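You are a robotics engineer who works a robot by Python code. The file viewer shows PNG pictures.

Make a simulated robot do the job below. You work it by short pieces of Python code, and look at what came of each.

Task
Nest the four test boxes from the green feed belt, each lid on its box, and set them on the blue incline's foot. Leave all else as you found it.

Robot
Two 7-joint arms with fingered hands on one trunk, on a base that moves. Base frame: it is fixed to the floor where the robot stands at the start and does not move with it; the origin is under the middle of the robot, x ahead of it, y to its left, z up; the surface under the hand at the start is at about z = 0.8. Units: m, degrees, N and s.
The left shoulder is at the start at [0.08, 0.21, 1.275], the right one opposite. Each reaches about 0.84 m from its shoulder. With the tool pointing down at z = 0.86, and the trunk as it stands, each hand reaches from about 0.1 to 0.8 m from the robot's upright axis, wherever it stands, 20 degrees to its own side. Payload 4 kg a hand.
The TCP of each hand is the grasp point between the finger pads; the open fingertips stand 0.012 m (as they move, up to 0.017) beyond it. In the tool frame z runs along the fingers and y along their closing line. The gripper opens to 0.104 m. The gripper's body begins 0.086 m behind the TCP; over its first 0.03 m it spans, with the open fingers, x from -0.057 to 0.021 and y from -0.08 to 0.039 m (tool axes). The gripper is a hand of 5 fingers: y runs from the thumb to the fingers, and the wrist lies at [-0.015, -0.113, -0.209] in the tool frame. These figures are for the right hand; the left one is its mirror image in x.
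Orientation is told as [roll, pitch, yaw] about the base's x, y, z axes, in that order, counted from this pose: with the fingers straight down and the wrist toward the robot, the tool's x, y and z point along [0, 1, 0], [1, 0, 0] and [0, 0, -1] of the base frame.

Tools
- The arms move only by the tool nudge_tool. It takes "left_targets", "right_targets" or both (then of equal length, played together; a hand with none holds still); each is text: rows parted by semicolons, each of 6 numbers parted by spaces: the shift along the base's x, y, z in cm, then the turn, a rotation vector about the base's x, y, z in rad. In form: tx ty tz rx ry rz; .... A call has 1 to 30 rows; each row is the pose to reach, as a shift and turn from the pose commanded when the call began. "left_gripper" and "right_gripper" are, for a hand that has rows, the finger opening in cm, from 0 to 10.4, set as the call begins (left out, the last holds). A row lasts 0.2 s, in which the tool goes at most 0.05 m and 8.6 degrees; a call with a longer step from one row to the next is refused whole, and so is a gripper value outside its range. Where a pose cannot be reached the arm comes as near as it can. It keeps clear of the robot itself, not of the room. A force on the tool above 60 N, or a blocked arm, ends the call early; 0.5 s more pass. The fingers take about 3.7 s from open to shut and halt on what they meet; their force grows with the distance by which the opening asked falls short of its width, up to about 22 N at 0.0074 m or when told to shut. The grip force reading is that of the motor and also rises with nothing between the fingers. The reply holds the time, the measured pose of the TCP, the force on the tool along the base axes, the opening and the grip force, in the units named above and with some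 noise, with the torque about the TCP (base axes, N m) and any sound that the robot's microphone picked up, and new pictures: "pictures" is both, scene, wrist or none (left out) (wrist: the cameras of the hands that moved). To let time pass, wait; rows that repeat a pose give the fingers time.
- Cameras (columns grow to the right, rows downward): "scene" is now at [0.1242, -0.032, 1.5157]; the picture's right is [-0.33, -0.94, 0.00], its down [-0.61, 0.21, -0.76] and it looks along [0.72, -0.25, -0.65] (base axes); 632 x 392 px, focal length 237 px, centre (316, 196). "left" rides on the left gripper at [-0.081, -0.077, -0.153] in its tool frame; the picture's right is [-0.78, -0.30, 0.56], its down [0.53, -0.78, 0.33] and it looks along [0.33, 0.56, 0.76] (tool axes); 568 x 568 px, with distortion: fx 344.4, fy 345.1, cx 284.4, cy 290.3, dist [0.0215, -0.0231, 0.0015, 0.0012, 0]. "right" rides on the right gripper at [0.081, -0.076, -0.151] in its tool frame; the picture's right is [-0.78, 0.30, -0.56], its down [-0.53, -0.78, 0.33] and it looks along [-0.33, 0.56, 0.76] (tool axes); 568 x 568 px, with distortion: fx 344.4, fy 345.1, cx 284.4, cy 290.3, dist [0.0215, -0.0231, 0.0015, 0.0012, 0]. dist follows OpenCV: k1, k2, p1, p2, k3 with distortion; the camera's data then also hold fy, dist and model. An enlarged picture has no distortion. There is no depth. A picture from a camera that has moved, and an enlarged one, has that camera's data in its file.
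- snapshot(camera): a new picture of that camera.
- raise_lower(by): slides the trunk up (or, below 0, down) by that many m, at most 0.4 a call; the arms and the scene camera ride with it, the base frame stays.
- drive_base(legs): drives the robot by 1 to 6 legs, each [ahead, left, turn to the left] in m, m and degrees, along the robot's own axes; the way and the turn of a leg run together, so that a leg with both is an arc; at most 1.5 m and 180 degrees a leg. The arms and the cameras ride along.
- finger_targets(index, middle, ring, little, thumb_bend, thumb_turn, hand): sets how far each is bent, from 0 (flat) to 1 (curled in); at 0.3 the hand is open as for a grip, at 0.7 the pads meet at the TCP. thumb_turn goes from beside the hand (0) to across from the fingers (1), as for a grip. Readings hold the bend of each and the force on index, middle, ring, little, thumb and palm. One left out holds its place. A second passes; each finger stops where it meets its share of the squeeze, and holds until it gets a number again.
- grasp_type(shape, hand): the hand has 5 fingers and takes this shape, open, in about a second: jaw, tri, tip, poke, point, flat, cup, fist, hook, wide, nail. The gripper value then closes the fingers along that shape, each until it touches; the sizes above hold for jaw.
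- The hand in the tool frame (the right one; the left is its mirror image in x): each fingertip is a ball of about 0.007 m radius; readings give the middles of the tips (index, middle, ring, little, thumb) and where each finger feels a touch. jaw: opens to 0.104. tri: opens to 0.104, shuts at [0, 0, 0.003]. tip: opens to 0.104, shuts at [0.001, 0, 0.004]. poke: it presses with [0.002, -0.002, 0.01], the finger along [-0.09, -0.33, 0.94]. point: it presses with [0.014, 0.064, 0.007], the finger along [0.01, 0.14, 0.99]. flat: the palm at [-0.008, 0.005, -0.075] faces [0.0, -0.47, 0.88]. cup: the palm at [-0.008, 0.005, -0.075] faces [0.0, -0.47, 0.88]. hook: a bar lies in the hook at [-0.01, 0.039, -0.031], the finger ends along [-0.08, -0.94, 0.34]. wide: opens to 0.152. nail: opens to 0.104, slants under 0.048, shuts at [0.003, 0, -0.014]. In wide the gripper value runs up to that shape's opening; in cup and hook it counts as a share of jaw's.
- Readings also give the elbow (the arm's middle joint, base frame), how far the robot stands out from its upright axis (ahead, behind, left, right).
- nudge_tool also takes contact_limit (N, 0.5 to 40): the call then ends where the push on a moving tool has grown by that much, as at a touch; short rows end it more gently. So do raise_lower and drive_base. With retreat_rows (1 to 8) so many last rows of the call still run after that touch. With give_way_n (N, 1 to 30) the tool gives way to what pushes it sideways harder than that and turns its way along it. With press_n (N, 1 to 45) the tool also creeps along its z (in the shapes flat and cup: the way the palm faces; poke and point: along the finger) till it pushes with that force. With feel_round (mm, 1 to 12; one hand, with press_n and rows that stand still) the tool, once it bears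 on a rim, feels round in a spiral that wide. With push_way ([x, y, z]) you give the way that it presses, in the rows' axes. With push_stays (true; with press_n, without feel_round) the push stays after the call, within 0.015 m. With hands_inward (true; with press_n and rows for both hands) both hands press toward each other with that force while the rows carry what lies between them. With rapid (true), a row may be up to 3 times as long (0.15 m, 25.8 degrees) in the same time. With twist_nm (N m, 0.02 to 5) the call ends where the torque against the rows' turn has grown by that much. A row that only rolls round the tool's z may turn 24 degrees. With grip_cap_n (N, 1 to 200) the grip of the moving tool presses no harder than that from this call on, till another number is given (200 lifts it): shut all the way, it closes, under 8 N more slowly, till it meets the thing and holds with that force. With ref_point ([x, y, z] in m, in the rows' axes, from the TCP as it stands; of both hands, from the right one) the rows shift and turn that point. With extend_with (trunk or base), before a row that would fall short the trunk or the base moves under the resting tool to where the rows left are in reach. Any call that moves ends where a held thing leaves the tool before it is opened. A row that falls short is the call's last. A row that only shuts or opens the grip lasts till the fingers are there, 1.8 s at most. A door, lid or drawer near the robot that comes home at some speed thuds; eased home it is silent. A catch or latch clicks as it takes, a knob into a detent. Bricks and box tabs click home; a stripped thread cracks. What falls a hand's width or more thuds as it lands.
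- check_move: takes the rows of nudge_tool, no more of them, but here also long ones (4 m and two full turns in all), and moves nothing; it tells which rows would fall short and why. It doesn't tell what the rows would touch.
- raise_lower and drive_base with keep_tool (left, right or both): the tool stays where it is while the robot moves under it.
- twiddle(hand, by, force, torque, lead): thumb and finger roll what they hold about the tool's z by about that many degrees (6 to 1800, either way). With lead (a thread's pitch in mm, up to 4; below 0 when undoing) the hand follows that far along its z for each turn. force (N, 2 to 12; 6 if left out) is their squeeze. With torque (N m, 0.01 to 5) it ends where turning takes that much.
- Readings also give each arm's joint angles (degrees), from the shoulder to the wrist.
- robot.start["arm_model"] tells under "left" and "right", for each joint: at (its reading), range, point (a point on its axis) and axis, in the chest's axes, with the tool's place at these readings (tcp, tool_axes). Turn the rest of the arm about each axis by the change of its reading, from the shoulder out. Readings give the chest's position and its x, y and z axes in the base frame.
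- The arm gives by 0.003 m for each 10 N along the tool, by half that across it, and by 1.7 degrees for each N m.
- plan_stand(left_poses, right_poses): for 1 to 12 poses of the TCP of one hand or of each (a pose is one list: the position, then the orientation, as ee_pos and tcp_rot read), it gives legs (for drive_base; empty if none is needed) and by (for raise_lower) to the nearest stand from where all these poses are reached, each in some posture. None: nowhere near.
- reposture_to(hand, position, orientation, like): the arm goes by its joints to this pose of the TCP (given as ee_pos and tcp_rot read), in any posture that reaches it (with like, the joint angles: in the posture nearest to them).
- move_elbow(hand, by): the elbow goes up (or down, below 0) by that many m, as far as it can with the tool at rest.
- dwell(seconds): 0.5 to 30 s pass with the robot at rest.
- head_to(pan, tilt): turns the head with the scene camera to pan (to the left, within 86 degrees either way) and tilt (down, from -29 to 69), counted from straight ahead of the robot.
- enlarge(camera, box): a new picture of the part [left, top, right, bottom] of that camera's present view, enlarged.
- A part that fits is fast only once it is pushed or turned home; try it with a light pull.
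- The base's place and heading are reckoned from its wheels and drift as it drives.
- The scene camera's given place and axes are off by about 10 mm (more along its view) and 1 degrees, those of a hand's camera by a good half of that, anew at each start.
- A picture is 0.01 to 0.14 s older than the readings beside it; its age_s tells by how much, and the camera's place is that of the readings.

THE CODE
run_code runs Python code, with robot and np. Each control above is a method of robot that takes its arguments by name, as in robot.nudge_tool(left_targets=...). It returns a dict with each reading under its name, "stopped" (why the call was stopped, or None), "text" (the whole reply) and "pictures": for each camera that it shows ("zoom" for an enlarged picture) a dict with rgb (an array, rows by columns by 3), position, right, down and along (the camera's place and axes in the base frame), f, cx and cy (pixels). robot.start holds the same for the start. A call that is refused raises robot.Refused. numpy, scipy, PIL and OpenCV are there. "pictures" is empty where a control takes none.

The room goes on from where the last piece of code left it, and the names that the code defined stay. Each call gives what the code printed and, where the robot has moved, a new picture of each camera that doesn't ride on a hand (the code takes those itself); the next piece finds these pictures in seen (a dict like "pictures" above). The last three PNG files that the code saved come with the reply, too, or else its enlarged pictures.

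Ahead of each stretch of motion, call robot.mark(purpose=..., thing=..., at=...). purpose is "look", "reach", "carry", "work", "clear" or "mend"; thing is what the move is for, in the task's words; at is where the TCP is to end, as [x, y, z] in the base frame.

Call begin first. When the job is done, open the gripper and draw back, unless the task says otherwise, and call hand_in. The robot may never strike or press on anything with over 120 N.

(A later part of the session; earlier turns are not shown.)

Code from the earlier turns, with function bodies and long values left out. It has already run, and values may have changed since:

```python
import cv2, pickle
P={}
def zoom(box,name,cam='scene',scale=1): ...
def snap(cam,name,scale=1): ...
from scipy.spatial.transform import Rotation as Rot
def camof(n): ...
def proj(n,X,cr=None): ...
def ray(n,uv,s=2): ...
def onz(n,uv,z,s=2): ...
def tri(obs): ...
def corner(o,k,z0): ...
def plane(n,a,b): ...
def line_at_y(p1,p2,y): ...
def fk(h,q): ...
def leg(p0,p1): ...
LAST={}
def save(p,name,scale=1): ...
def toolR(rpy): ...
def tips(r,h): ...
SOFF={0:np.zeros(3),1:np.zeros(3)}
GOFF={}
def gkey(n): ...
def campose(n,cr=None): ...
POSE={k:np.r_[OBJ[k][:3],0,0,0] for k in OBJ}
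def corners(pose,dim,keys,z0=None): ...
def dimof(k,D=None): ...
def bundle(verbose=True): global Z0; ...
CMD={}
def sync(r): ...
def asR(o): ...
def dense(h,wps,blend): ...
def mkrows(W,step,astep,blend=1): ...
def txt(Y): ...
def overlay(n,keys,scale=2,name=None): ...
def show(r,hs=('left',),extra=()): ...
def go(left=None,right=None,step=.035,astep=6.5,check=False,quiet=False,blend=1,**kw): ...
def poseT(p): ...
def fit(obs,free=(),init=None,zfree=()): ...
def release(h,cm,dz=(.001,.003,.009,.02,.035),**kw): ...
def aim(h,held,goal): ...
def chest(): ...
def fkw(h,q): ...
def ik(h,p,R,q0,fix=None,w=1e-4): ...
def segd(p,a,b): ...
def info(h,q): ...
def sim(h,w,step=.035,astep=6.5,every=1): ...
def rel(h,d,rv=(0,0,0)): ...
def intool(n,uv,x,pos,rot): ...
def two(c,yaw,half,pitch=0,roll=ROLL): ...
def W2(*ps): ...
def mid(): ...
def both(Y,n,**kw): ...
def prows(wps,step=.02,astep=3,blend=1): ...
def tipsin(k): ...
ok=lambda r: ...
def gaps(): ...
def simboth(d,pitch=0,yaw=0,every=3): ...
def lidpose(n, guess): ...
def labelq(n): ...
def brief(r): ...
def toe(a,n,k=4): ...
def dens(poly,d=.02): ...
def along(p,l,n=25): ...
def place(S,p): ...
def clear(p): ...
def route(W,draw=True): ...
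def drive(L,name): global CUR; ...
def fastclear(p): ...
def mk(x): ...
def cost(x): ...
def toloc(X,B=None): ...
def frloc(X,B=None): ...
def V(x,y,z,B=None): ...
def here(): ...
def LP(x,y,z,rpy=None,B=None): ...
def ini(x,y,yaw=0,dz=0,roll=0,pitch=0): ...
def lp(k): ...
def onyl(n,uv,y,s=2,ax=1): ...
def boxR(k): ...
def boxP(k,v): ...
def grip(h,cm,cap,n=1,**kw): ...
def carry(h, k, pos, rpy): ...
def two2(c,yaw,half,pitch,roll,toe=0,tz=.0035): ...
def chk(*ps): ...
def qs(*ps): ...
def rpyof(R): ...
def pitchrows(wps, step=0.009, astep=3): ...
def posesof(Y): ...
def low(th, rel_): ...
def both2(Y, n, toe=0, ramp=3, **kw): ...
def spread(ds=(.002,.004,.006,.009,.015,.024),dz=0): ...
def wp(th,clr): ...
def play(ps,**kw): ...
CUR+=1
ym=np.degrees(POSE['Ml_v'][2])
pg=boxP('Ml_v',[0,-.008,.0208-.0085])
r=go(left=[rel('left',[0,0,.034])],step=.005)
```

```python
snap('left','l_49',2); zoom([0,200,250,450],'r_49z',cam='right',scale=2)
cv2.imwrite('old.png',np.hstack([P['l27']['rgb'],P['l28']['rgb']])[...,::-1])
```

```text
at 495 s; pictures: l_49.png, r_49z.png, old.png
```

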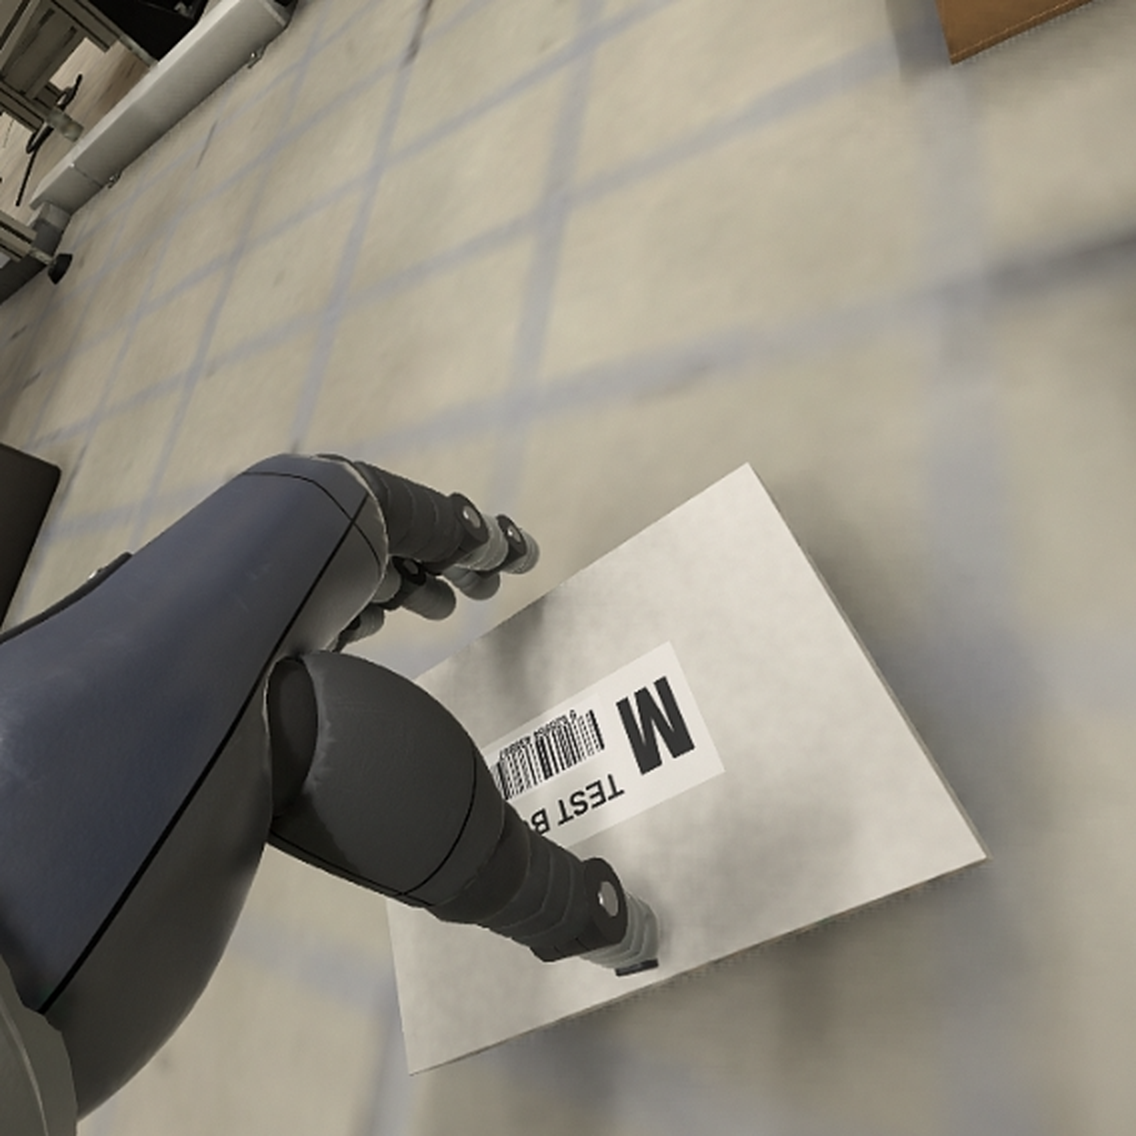

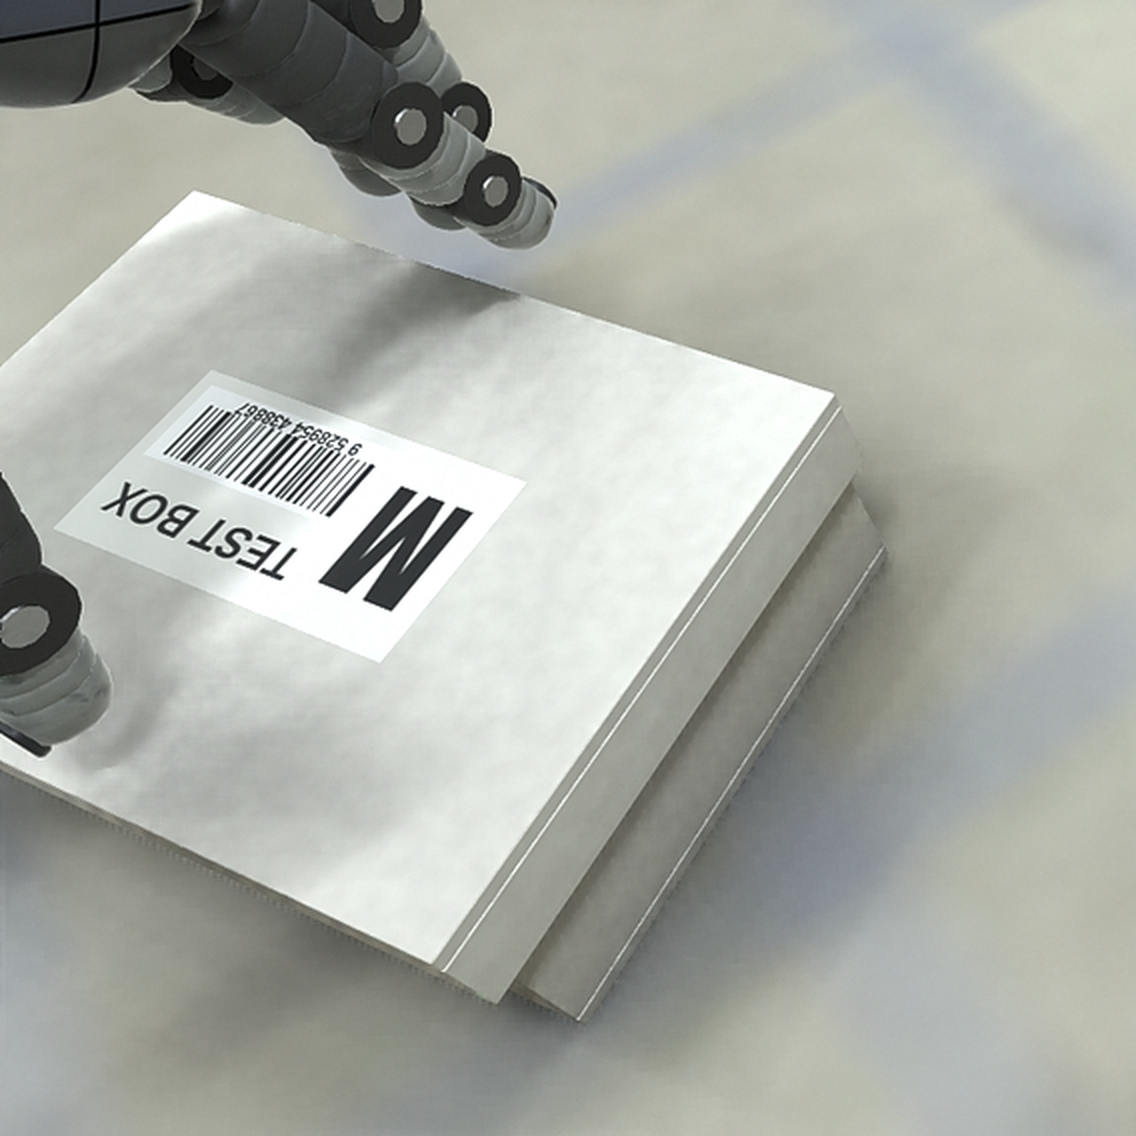

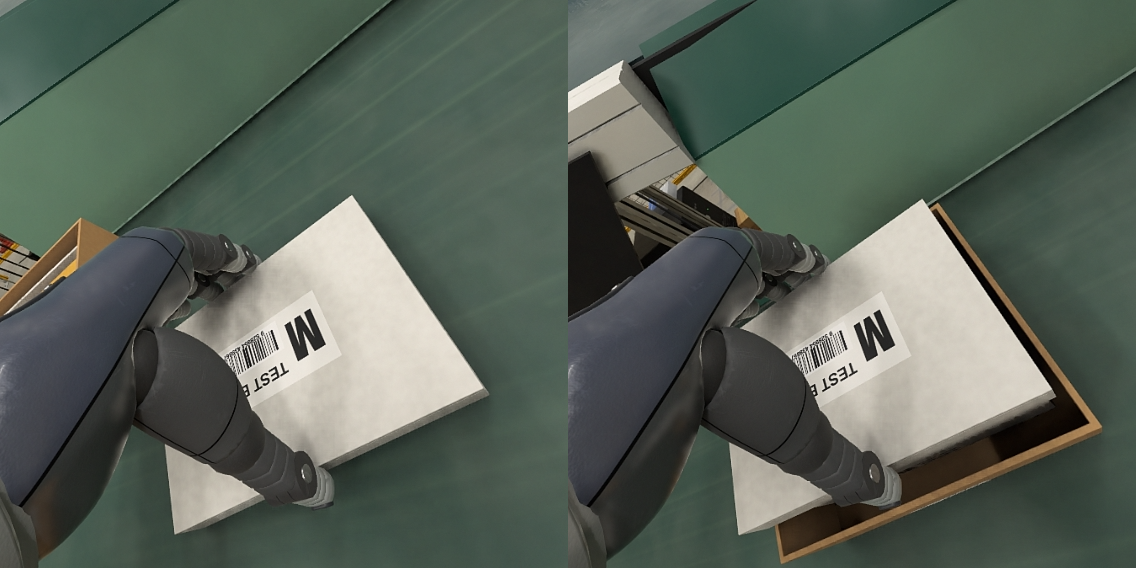

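```python
Rt=toolR(LAST['left_tcp_rot']); pt=np.array(LAST['left_ee_pos'])
def inhand(k,d,hgt):
    g=dict(GOFF); fit({k:{'l_49':d}},free=(k,),init={k:np.r_[pt[:2],np.radians(25.7),pt[2]-hgt+.006,0,0]}); GOFF.clear(); GOFF.update(g)
    print('  top centre in tool',Rt.T@(boxP(k,[0,0,hgt])-pt))
inhand('Ml_o',{'tFR':(704,392),'tNR':(978,786),'tNL':(350,1068)},.0208)
inhand('Ml_o',{'tFR':(708,398),'tNR':(974,790),'tNL':(342,1068)},.0208)
inhand('Ml_o',{'tFR':(686,400),'tNR':(948,797),'tNL':(336,1077)},.0208)
fit({'Ml_v':{'l_49':{'tFR':(747,462),'tNR':(986,856),'tNL':(410,1075)},'r_49z':{'tFL':(193,191),'tFR':(835,394),'tNR':(433,963),'bNR':(498,1004)}}},free=('Ml_v',)); lp('Ml_v')
cv2.imwrite('old.png',np.hstack([P['l3']['rgb'],P['l4']['rgb'],P['l5']['rgb']])[...,::-1])
```

```text
[('Ml_o', 'l_49', 4.1)]
Ml_o [ 0.7144 -1.7378  0.0598] rpy [ 3.34 -3.35 25.69] sd [0.0016 0.0021 0.0009] [3.69 4.78 0.18]
  top centre in tool [ 0.0011 -0.0022 -0.0038]
[('Ml_o', 'l_49', 3.0)]
Ml_o [ 0.714  -1.737   0.0594] rpy [ 4.28 -2.47 25.4 ] sd [0.0016 0.0021 0.0008] [3.7  4.67 0.18]
  top centre in tool [ 0.0017 -0.0019 -0.0035]
[('Ml_o', 'l_49', 1.2)]
Ml_o [ 0.7122 -1.7325  0.0609] rpy [ 3.43 -4.48 25.84] sd [0.0013 0.002  0.0008] [3.17 4.3  0.22]
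  top centre in tool [ 0.0068 -0.0023 -0.005 ]
[('Ml_v', 'l_49', 0.8), ('Ml_v', 'r_49z', 1.5)]
Ml_v [ 0.7044 -1.7379  0.0333] rpy [ 0.12  0.1  23.96] sd [0.0007 0.0007 0.0007] [0.16 0.24 0.1 ]
Ml_v local [0.5161 0.0043 0.0333] roll,pitch,yaw [ 0.12  0.1  -4.64]
at 495 s; pictures: old.png
```

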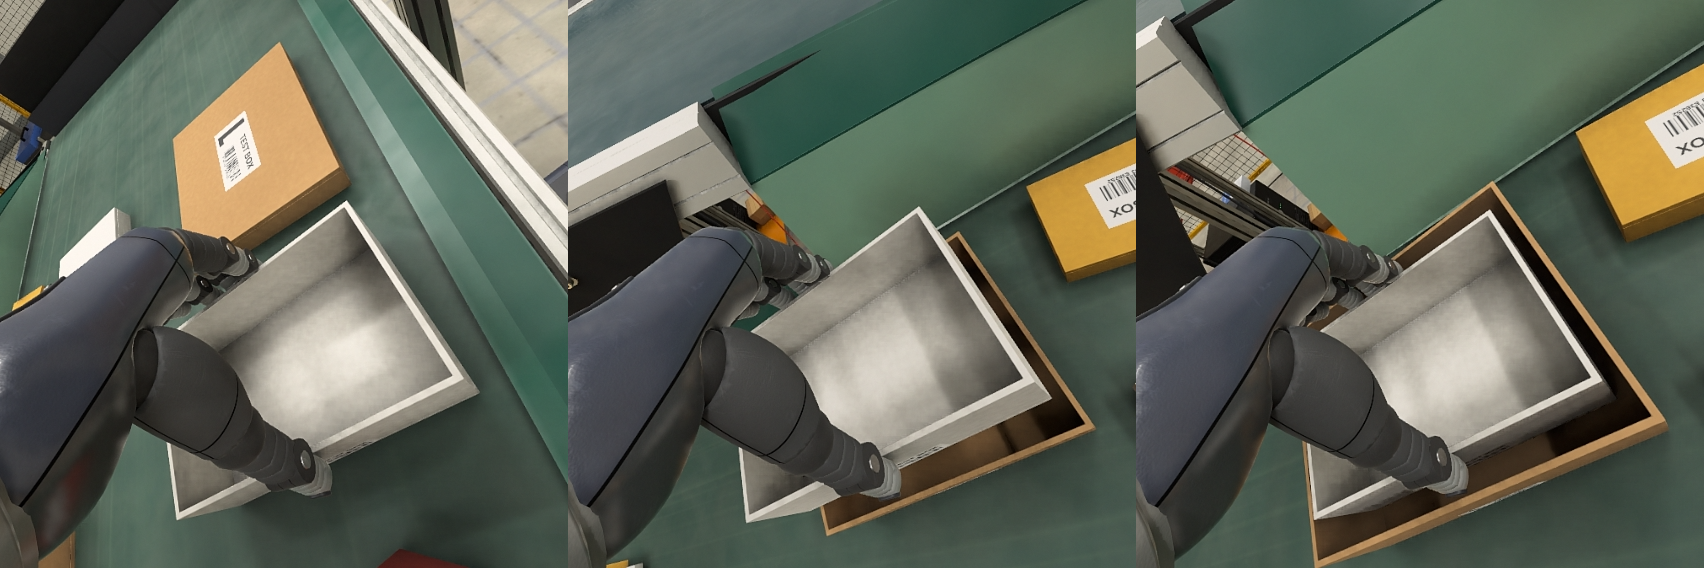

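```python
sync(r); POSE['Ml_v'][4:]=0
ym=np.degrees(POSE['Ml_v'][2]); pg=boxP('Ml_v',[-.006,-.003,.0208-.0095])
r=go(left=[(pg+[0,0,.028],[0,0,ym])],left_gripper=14.0,step=.003)
r=go(left=[(pg,None)],step=.01)
r=grip('left',10.0,7,n=3)
snap('left','l_50',1); zoom([0,200,250,450],'r_50z',cam='right',scale=2)
```

```text
t 496.7 stopped None base [0.2533, -1.9887, 28.6] chest [0.2551, -1.9893, 0.626]
left {'ee_pos': [0.7007, -1.7442, 0.0742], 'tcp_rot': [0.0, 0.1, 24.5], 'ft_force': [-0.1, -0.2, -0.4], 'wrist_torque': [-0.01, 0.03, -0.01], 'finger_gap': 0.1399, 'finger_force': 0.1, 'shape': 'wide', 'bend': [0.19, 0.2, 0.18, 0.08, 0.0, 1.0], 'finger forces': [0.1, 0.0, 0.0, 0.0, 0.1, 0.0], 'fingertips': [[-0.0062, 0.0762, -0.0091], [0.0107, 0.0769, -0.0075], [0.0282, 0.0763, -0.012], [0.043, 0.0721, -0.032], [-0.0004, -0.0777, -0.0093]], 'joint angles': [-29.6, 17.5, -0.9, 58.8, -22.0, -44.5, 37.7], 'elbow': [0.2957, -1.7693, 0.3335], "joints allow a turn about the tool's z of": [100.0, -70.0]}
t 498.2 stopped None base [0.2533, -1.9887, 28.6] chest [0.2551, -1.9893, 0.626]
left {'ee_pos': [0.6983, -1.7431, 0.0437], 'tcp_rot': [0.0, 0.2, 24.5], 'ft_force': [0.6, 0.2, -0.5], 'wrist_torque': [0.02, -0.01, 0.01], 'finger_gap': 0.1399, 'finger_force': 0.0, 'shape': 'wide', 'bend': [0.19, 0.2, 0.18, 0.08, 0.0, 1.0], 'finger forces': [0.0, 0.0, 0.0, 0.0, 0.1, 0.0], 'fingertips': [[-0.0062, 0.0762, -0.0091], [0.0107, 0.0769, -0.0075], [0.0282, 0.0763, -0.012], [0.043, 0.0721, -0.032], [-0.0004, -0.0777, -0.0093]], 'joint angles': [-29.7, 18.6, -0.9, 52.0, -24.6, -39.3, 41.2], 'elbow': [0.2989, -1.77, 0.3359], "joints allow a turn about the tool's z of": [90.0, -60.0]}
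t 499.9 stopped None base [0.2533, -1.9887, 28.6] chest [0.2549, -1.9894, 0.626]
left {'ee_pos': [0.7, -1.7436, 0.0449], 'tcp_rot': [0.0, -0.2, 24.3], 'ft_force': [0.9, 0.7, 2.2], 'mean force': [1.35, 0.55, 1.53], 'wrist_torque': [0.07, -0.18, -0.05], 'finger_gap': 0.1157, 'finger_force': 7.0, 'shape': 'wide', 'bend': [0.28, 0.28, 0.27, 0.33, 0.06, 0.97], 'finger forces': [5.1, 2.3, 0.1, 0.0, 5.4, 0.0], 'fingertips': [[-0.0063, 0.0639, -0.0002], [0.011, 0.0618, 0.0024], [0.0266, 0.0643, -0.0032], [0.0426, 0.0551, -0.0175], [-0.0003, -0.0661, -0.0033]], 'touch': [[-0.0074, 0.0577, -0.0095], [0.011, 0.0574, 0.002], None, None, [0.0003, -0.0598, -0.0079]], 'joint angles': [-29.7, 18.5, -0.9, 52.2, -24.8, -39.0, 41.4], 'elbow': [0.2971, -1.7699, 0.3375], "joints allow a turn about the tool's z of": [90.0, -60.0]}
at 500 s; pictures: scene, l_50.png, r_50z.png
```

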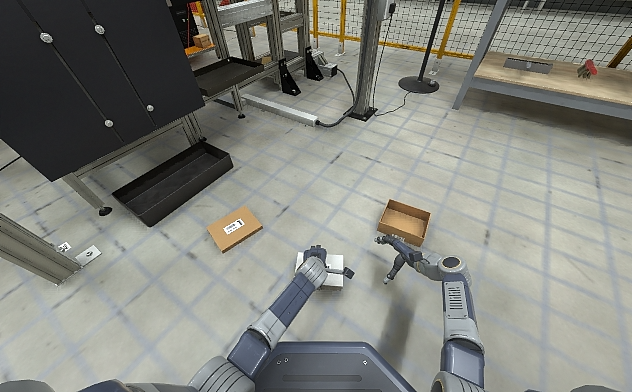

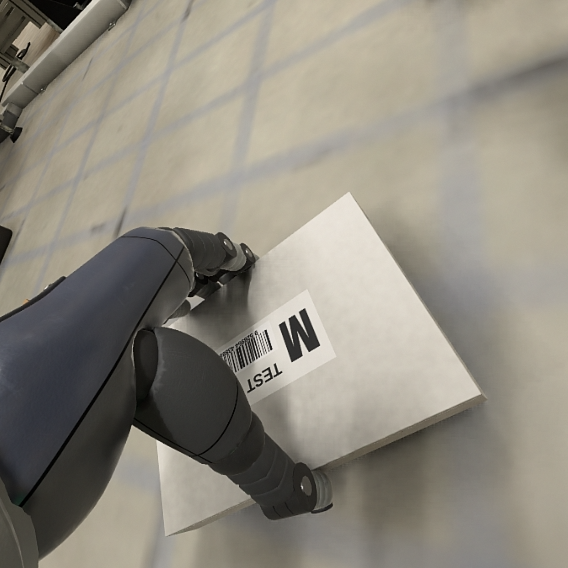

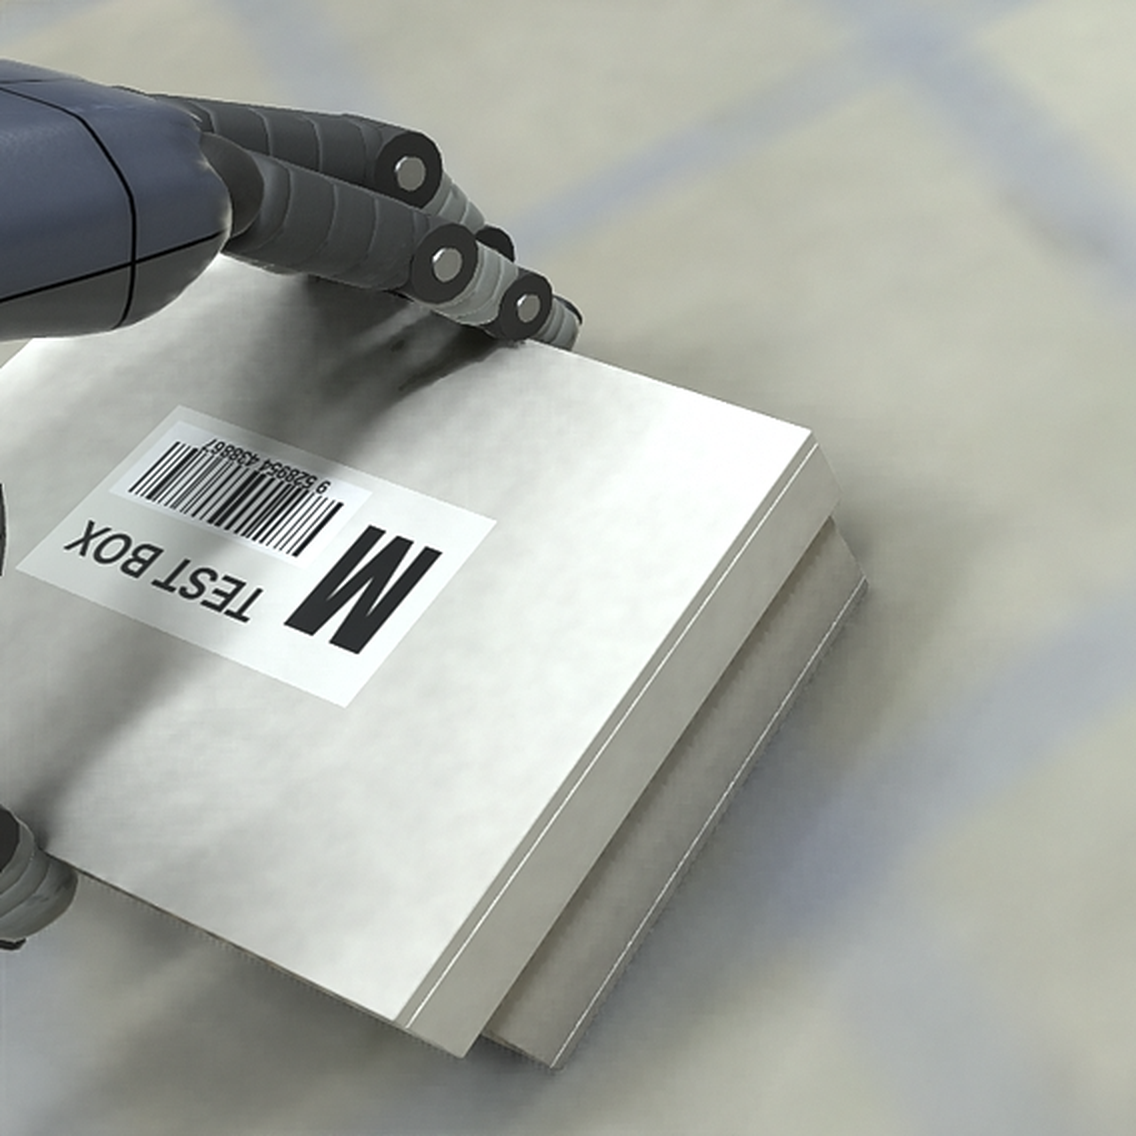

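```python
r=go(left=[rel('left',V(.0008,0,.014))],step=.002)
zoom([0,200,250,450],'r_51z',cam='right',scale=2); snap('left','l_51',1)
```

```text
t 502.0 stopped None base [0.2533, -1.9887, 28.6] chest [0.2551, -1.9893, 0.626]
left {'ee_pos': [0.6998, -1.7434, 0.0581], 'tcp_rot': [-0.1, 0.2, 24.4], 'ft_force': [0.8, 0.5, 0.0], 'wrist_torque': [0.01, 0.01, 0.02], 'finger_gap': 0.1163, 'finger_force': 6.5, 'shape': 'wide', 'bend': [0.28, 0.28, 0.27, 0.33, 0.05, 0.97], 'finger forces': [4.8, 1.7, 0.0, 0.0, 6.6, 0.1], 'fingertips': [[-0.0062, 0.0635, -0.0004], [0.011, 0.0618, 0.0024], [0.0267, 0.0654, -0.0029], [0.0426, 0.0551, -0.0175], [-0.0003, -0.0661, -0.0033]], 'touch': [[-0.0063, 0.0576, -0.0087], [0.0114, 0.0563, 0.0028], None, None, [-0.0003, -0.0601, -0.0083]], 'joint angles': [-29.5, 18.2, -0.9, 55.1, -23.2, -41.7, 39.3], 'elbow': [0.2989, -1.7707, 0.3339], "joints allow a turn about the tool's z of": [90.0, -70.0]}
at 502 s; pictures: scene, r_51z.png, l_51.png
```

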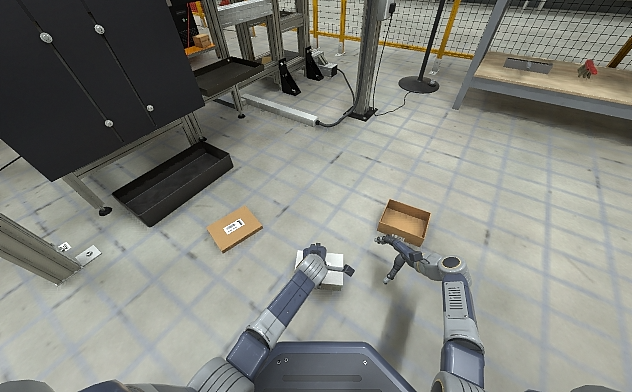

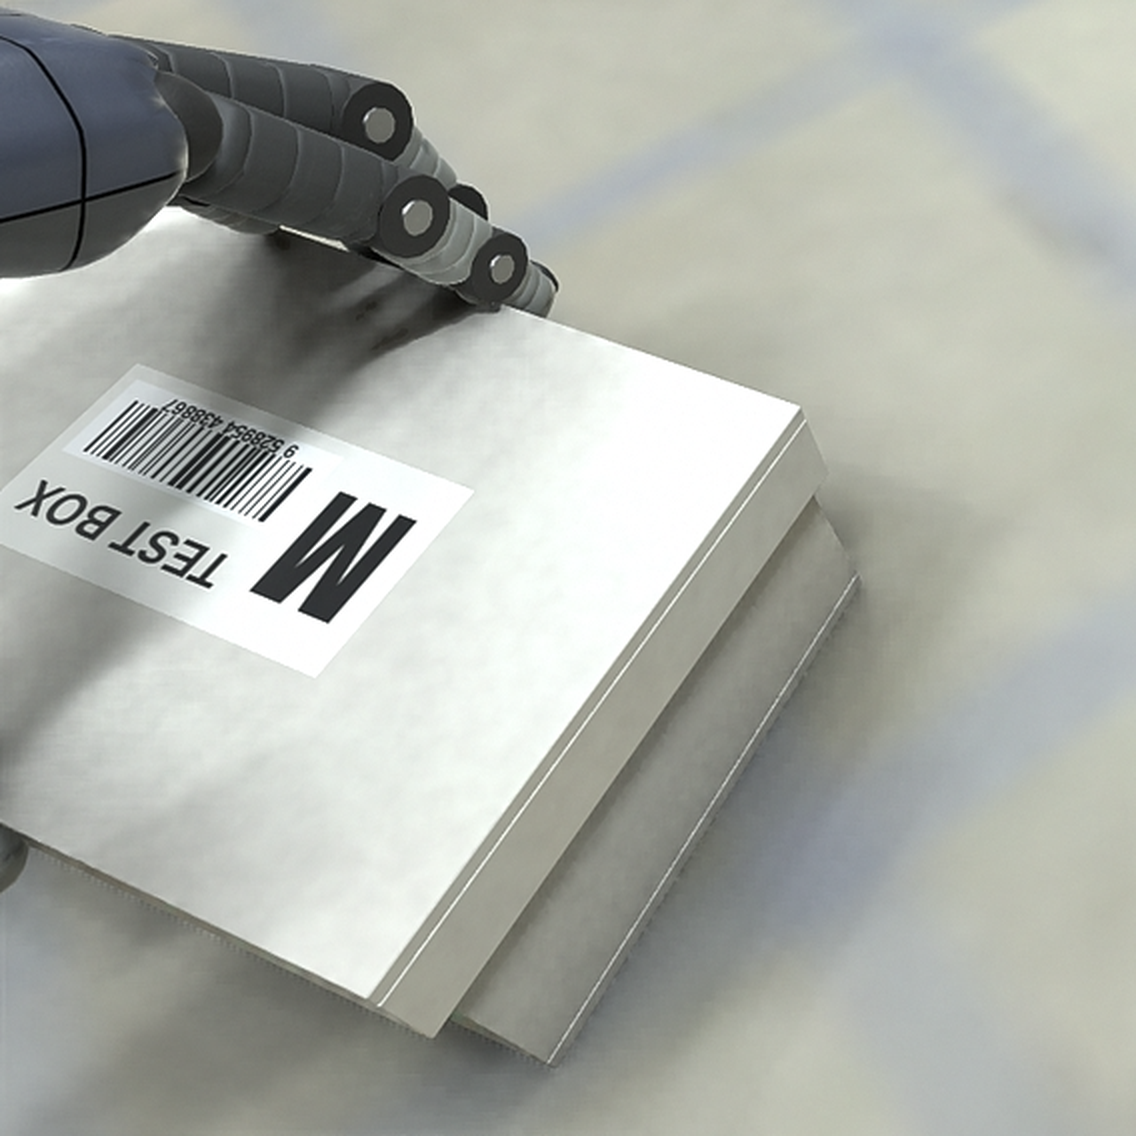

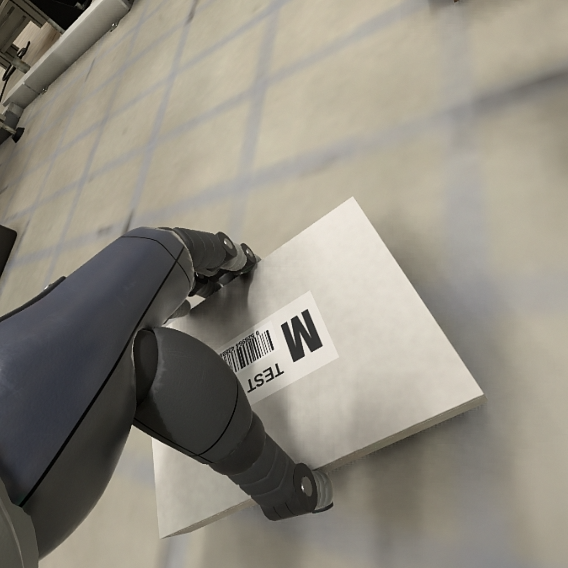

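```python
snap('scene','s_a',2); snap('left','l_a',2); snap('right','r_a',2)
```

```text
at 502 s; pictures: s_a.png, l_a.png, r_a.png
```

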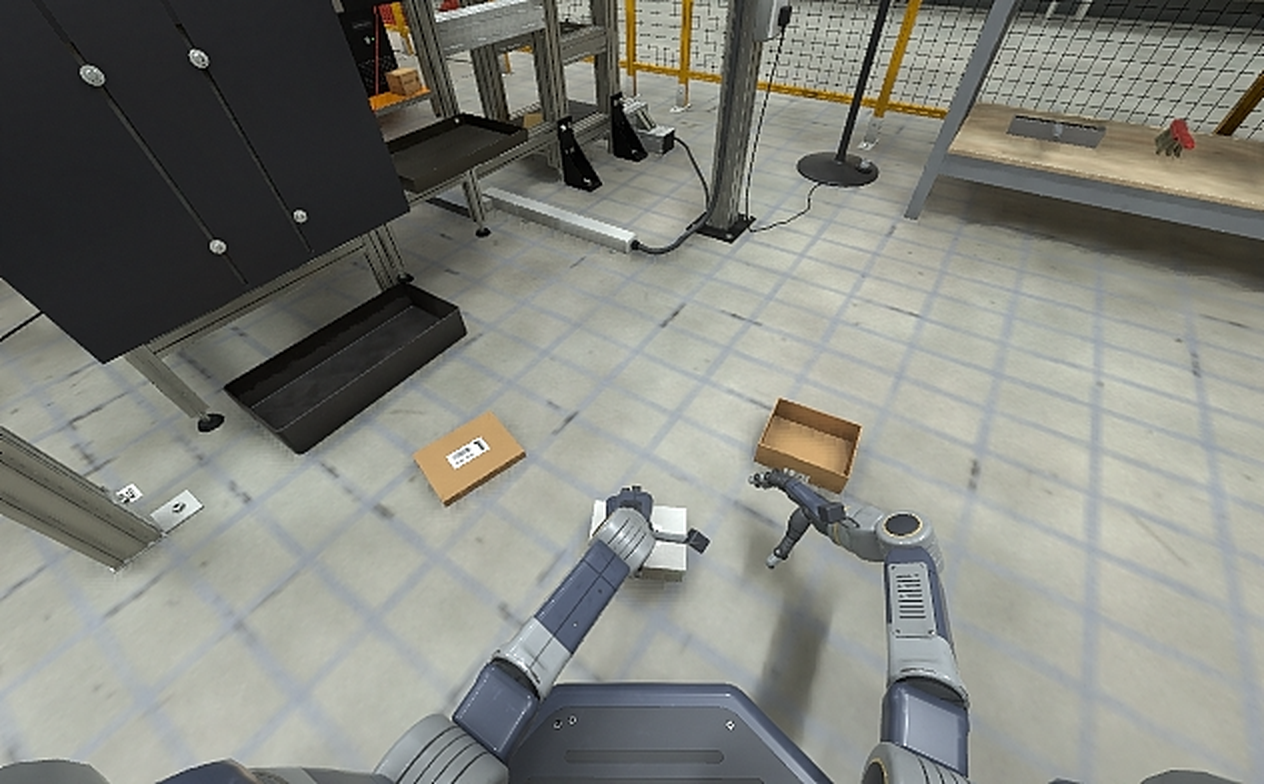

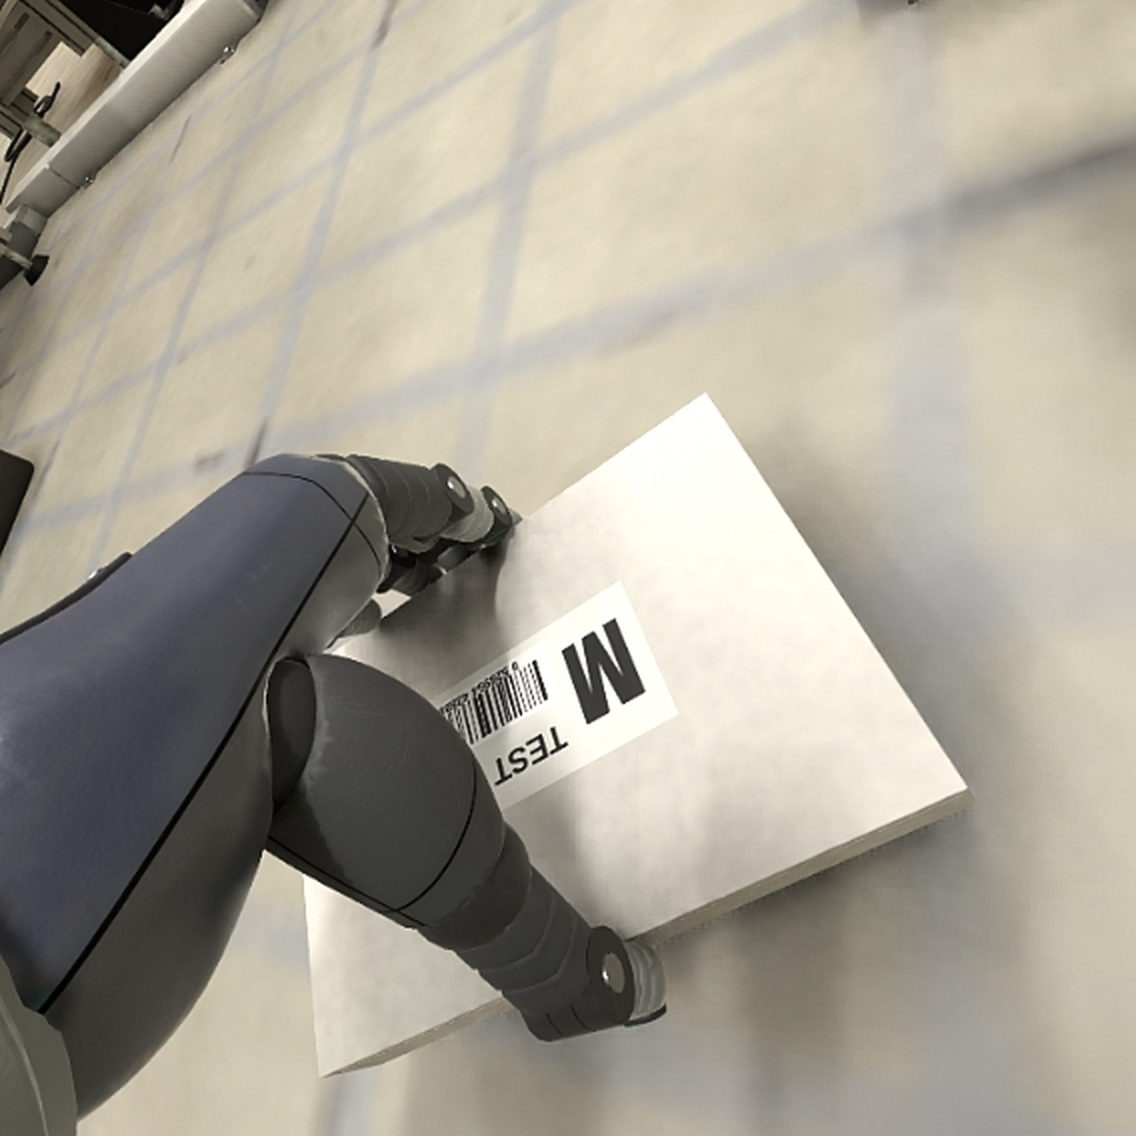

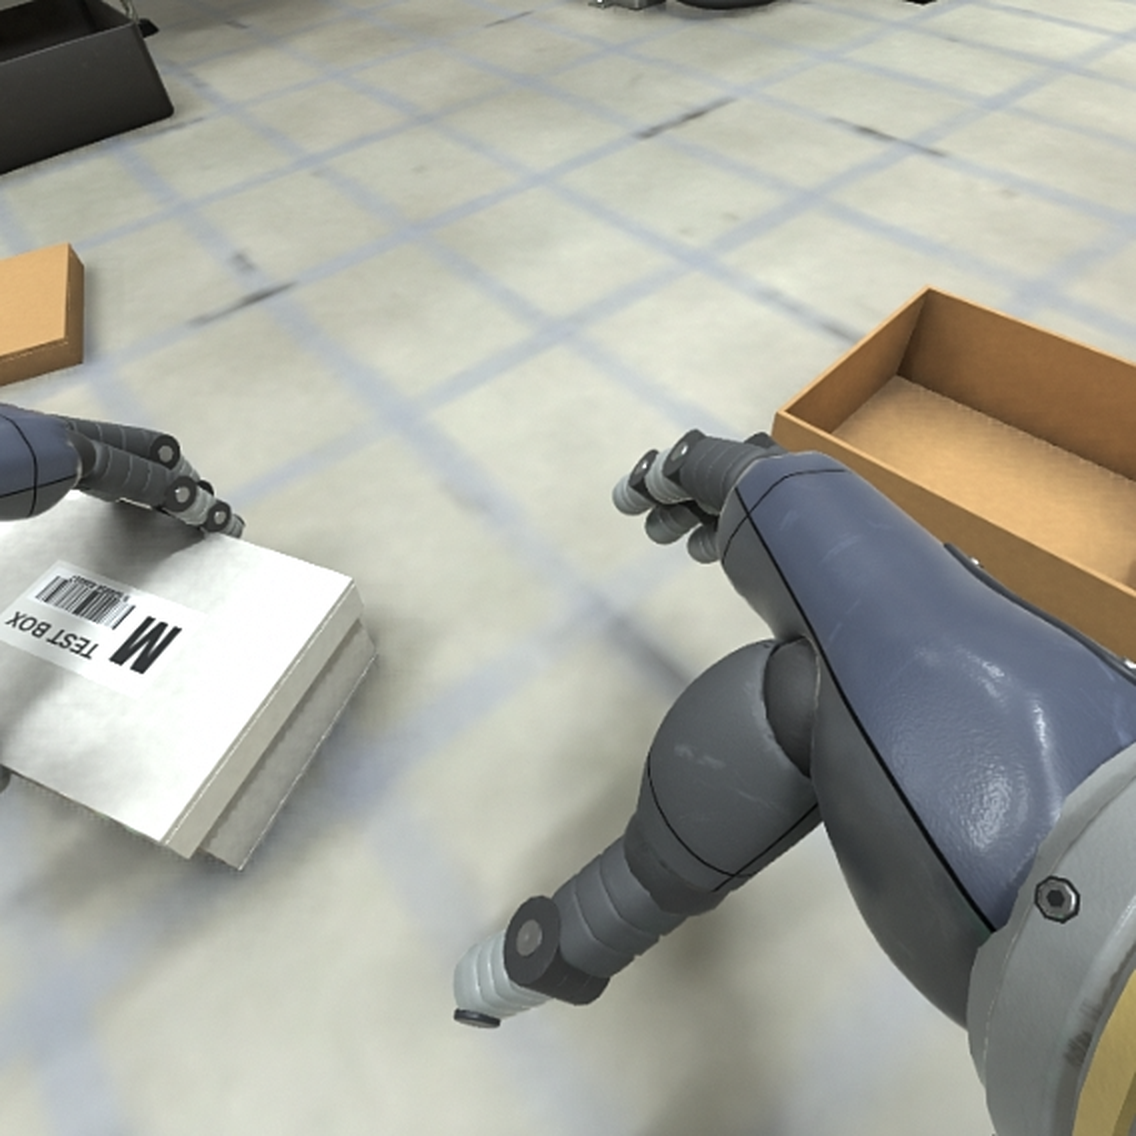

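```python
print({k:v for k,v in LAST.items() if k!='text'})
zoom([0,220,230,450],'r_z','right',2)
```

```text
{'stopped': None, 'clock': 502.0, 'left_ee_pos': [0.6998, -1.7434, 0.0581], 'left_tcp_rot': [-0.1, 0.2, 24.4], 'left_ft_force': [0.8, 0.5, 0.0], 'left_wrist_torque': [0.01, 0.01, 0.02], 'left_finger_gap': 0.1163, 'left_finger_force': 6.5, 'left_shape': 'wide', 'left_bend': [0.28, 0.28, 0.27, 0.33, 0.05, 0.97], 'left_finger forces': [4.8, 1.7, 0.0, 0.0, 6.6, 0.1], 'left_fingertips': [[-0.0062, 0.0635, -0.0004], [0.011, 0.0618, 0.0024], [0.0267, 0.0654, -0.0029], [0.0426, 0.0551, -0.0175], [-0.0003, -0.0661, -0.0033]], 'left_joint angles': [-29.5, 18.2, -0.9, 55.1, -23.2, -41.7, 39.3], 'left_elbow': [0.2989, -1.7707, 0.3339], 'right_ee_pos': [0.7956, -1.9193, 0.1092], 'right_tcp_rot': [40.0, 0.3, 28.4], 'right_ft_force': [-0.2, 0.3, 0.0], 'right_wrist_torque': [-0.01, 0.04, 0.06], 'right_finger_gap': 0.133, 'right_finger_force': 0.0, 'right_shape': 'wide', 'right_bend': [0.21, 0.22, 0.2, 0.12, 0.0, 1.0], 'right_finger forces': [0.1, 0.0, 0.0, 0.1, 0.0, 0.0], 'right_fingertips': [[0.0065, 0.0744, -0.007], [-0.0111, 0.0736, -0.0053], [-0.0266, 0.0751, -0.0093], [-0.0435, 0.0702, -0.0293], [0.0, -0.0733, -0.0069]], 'right_joint angles': [21.4, 13.4, 2.1, 59.6, 55.1, -59.1, -33.8], 'right_elbow': [0.4699, -2.1278, 0.3286], 'trunk travel left (down, up)': [-0.002, 0.838], 'robot x, y, heading': [0.2533, -1.9887, 28.6], 'stands out': [0.598, 0.27, 0.298, 0.403], 'chest position': [0.2551, -1.9893, 0.626], 'chest axes': [[0.8784, 0.478, -0.0022], [-0.478, 0.8784, 0.0006], [0.0022, 0.0005, 1.0]], 'head pan, tilt': [-0.1, 46.9], "left joints allow a turn about the tool's z of": [90.0, -70.0], 'left_mean force': [1.35, 0.55, 1.53], 'left_touch': [[-0.0063, 0.0576, -0.0087],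 [0.0114, 0.0563, 0.0028], None, None, [-0.0003, -0.0601, -0.0083]], 'right_mean force': [-0.07, 0.15, 0.0], 'taken': '', 'left hand out of reach, approached as far as the arm can': "row 6 (row 6: the arm would meet the robot's body; short by 0.009 m and 3.0 degrees)", 'stopped in row 4 (left hand)': "the force on the tool changed by as much as was asked; the commanded pose now lies on the row's line, as far along as the tool got", 'stopped in row 5 (left hand)': "the force on the tool changed by as much as was asked; the commanded pose now lies on the row's line, as far along as the tool got", 'stopped in row 7 (left hand)': "the force on the tool changed by as much as was asked; the commanded pose now lies on the row's line, as far along as the tool got", "right joints allow a turn about the tool's z of": [140.0, -50.0], 'right_touch': [[-0.0059, 0.0578, 0.0093], None, None, None, None], 'stopped in row 1 (left hand)': 'the held thing left the tool; the commanded pose is now the measured one', 'stopped in row 8 (left hand)': 'the held thing left the tool; the commanded pose is now the measured one'}
at 502 s; pictures: r_z.png
```

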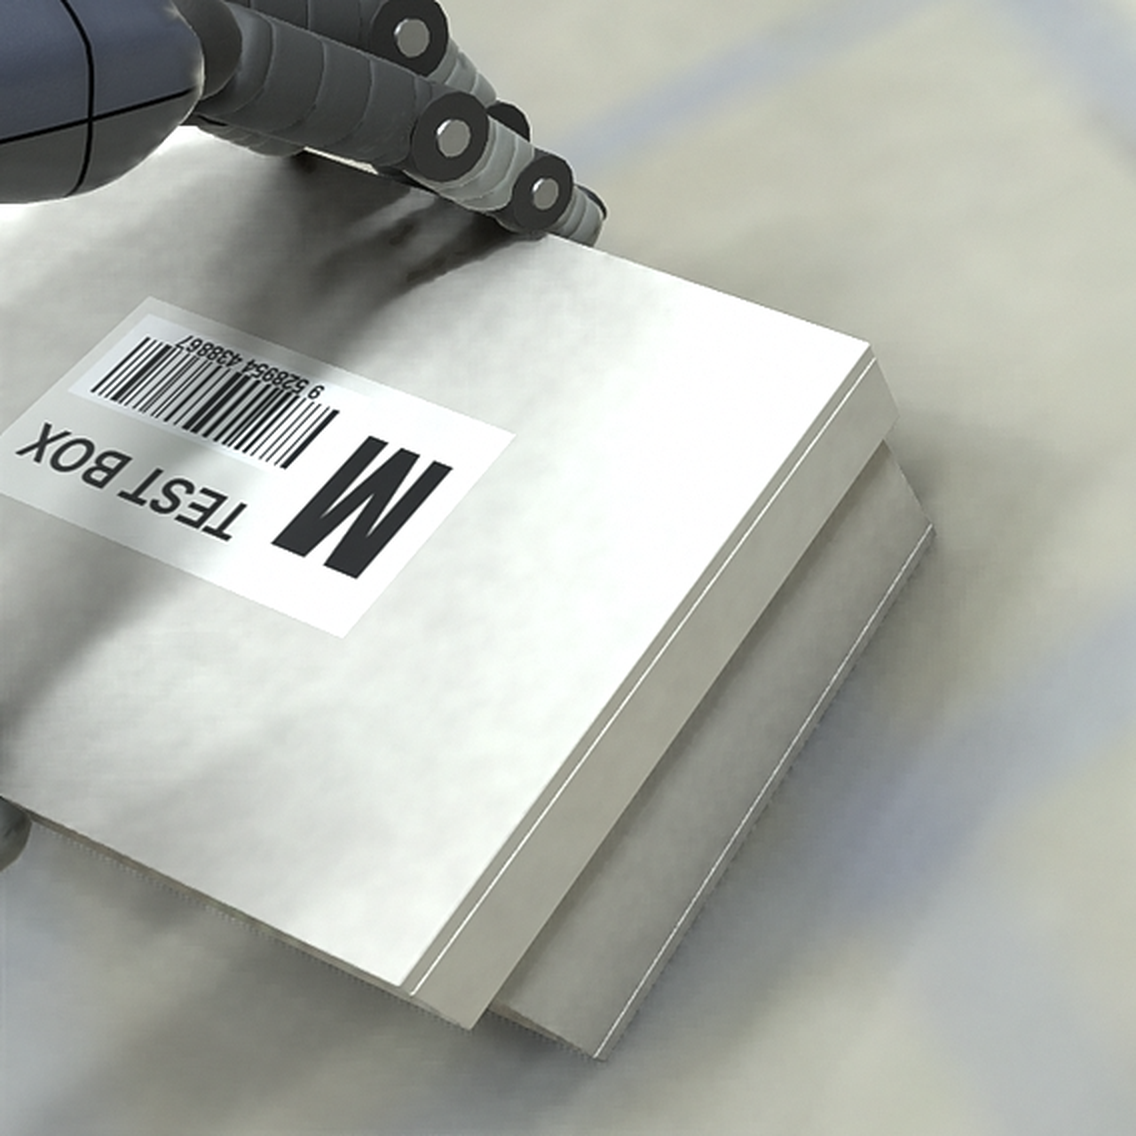

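```python
fit({'Ml_h':{'l_a':{'tFR':(706,393),'tNR':(968,789),'tNL':(322,1076)},'r_z':{'tFR':(868,343),'tNR':(398,985),'bNR':(471,1030),'bFR':(901,414)}}},free=['Ml_h'],init={'Ml_h':ini(.51,0,-4,.045)})
lp('Ml_h')
for uv in [(601,1062),(938,535)]:
    for z in (0,.003,.006): print(z,toloc(onz('r_z',uv,z),here()).round(4))
for k in ['bFR','bNR','bFL','bNL']:
    print(k,toloc(corners(POSE['Ml_h'],dimof('Ml_h'),{k:0})[0],here()).round(4))
print(toloc(CMD['left'][0],here()))
zoom([280,235,370,305],'z_a','scene',2)
```

```text
[('Ml_h', 'l_a', 0.9), ('Ml_h', 'r_z', 2.5)]
Ml_h [ 0.6953 -1.7405  0.043 ] rpy [ 2.31  1.43 24.18] sd [0.0006 0.0006 0.0006] [0.29 0.27 0.13]
Ml_h local [0.5069 0.0064 0.043 ] roll,pitch,yaw [ 2.31  1.43 -4.42]
0 [ 0.4474 -0.0708  0.    ]
0.003 [ 0.4472 -0.0725  0.003 ]
0.006 [ 0.4469 -0.0742  0.006 ]
0 [ 0.5541 -0.0797  0.    ]
0.003 [ 0.5527 -0.0813  0.003 ]
0.006 [ 0.5514 -0.0829  0.006 ]
bFR [ 0.5584 -0.0818  0.0381]
bNR [ 0.4423 -0.0728  0.041 ]
bFL [0.5715 0.0855 0.0449]
bNL [0.4554 0.0945 0.0478]
[0.5107 0.0018 0.0586]
at 502 s; pictures: z_a.png
```

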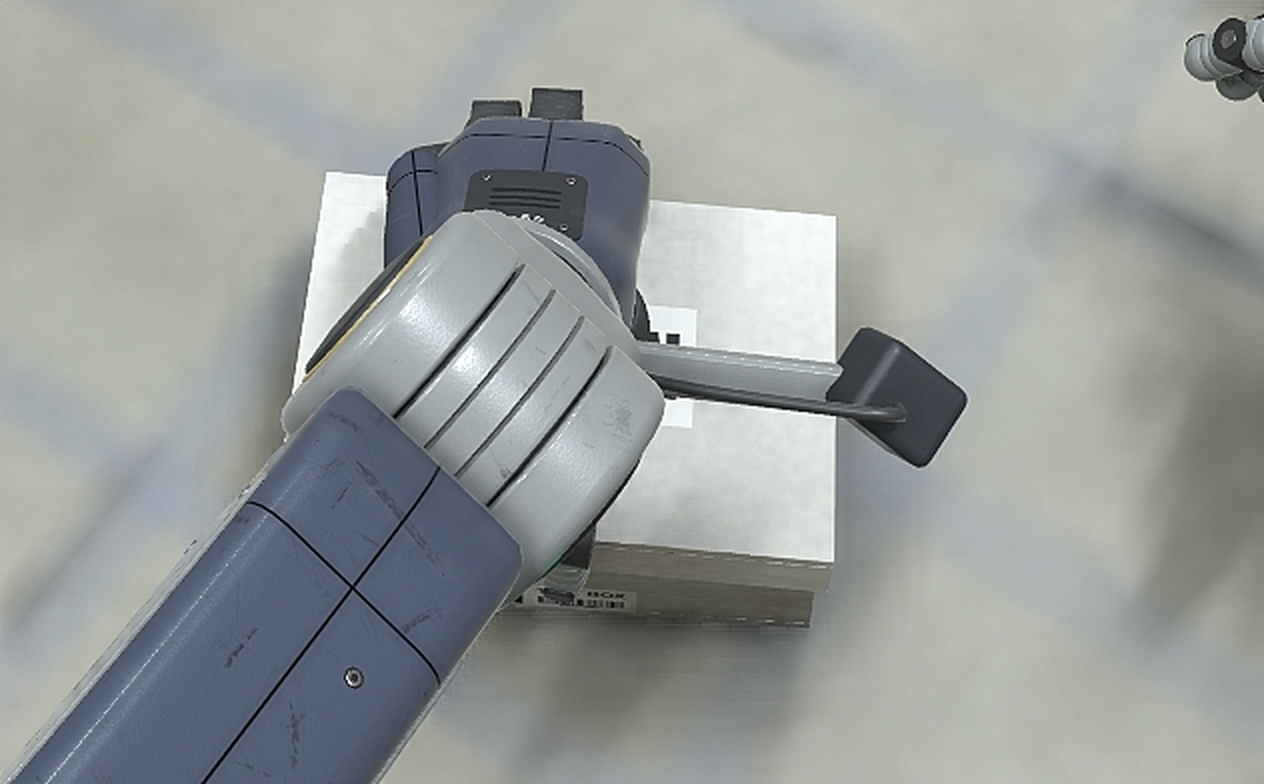

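```python
robot.mark(purpose='mend',thing='lid of test box M',at=list(LP(.50,.26,.10)[0]))
Y=np.array([np.r_[V(0,-.0012*min(1,i/2),z),V(-np.radians(1.8),-np.radians(1.0),0)*min(1,i/3)] for i,z in enumerate([.001,.003,.005,.007,.009,.012,.016,.02,.024,.027],1)])
r=robot.nudge_tool(left_targets=txt(Y)); show(r,('left',))
if r['stopped']: sync(r)
else: CMD['left']=(CMD['left'][0]+Y[-1,:3],Rot.from_rotvec(Y[-1,3:]).as_matrix()@CMD['left'][1])
snap('left','l_b',2); zoom([0,190,260,450],'r_zb','right',2)
```

```text
t 504.4 stopped None base [0.2533, -1.9887, 28.6] chest [0.2551, -1.9893, 0.626]
left {'ee_pos': [0.7001, -1.7434, 0.0859], 'tcp_rot': [-1.5, -1.0, 24.0], 'ft_force': [-0.4, -0.3, -1.1], 'wrist_torque': [0.01, 0.0, -0.06], 'finger_gap': 0.1149, 'finger_force': 7.2, 'shape': 'wide', 'bend': [0.28, 0.28, 0.27, 0.33, 0.11, 0.97], 'finger forces': [5.4, 2.2, 0.0, 0.0, 7.8, 0.0], 'fingertips': [[-0.0061, 0.0639, -0.0005], [0.0106, 0.0634, 0.0018], [0.0276, 0.0635, -0.0031], [0.0426, 0.0551, -0.0175], [0.0003, -0.0658, -0.0019]], 'touch': [[-0.0065, 0.0573, -0.008], [0.0103, 0.057, 0.0019], None, None, [0.0011, -0.0596, -0.0084]], 'joint angles': [-28.9, 16.0, -0.9, 62.7, -20.1, -44.6, 35.9], 'elbow': [0.2859, -1.7689, 0.3357], "joints allow a turn about the tool's z of": [110.0, -80.0]}
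at 504 s; pictures: scene, l_b.png, r_zb.png
```

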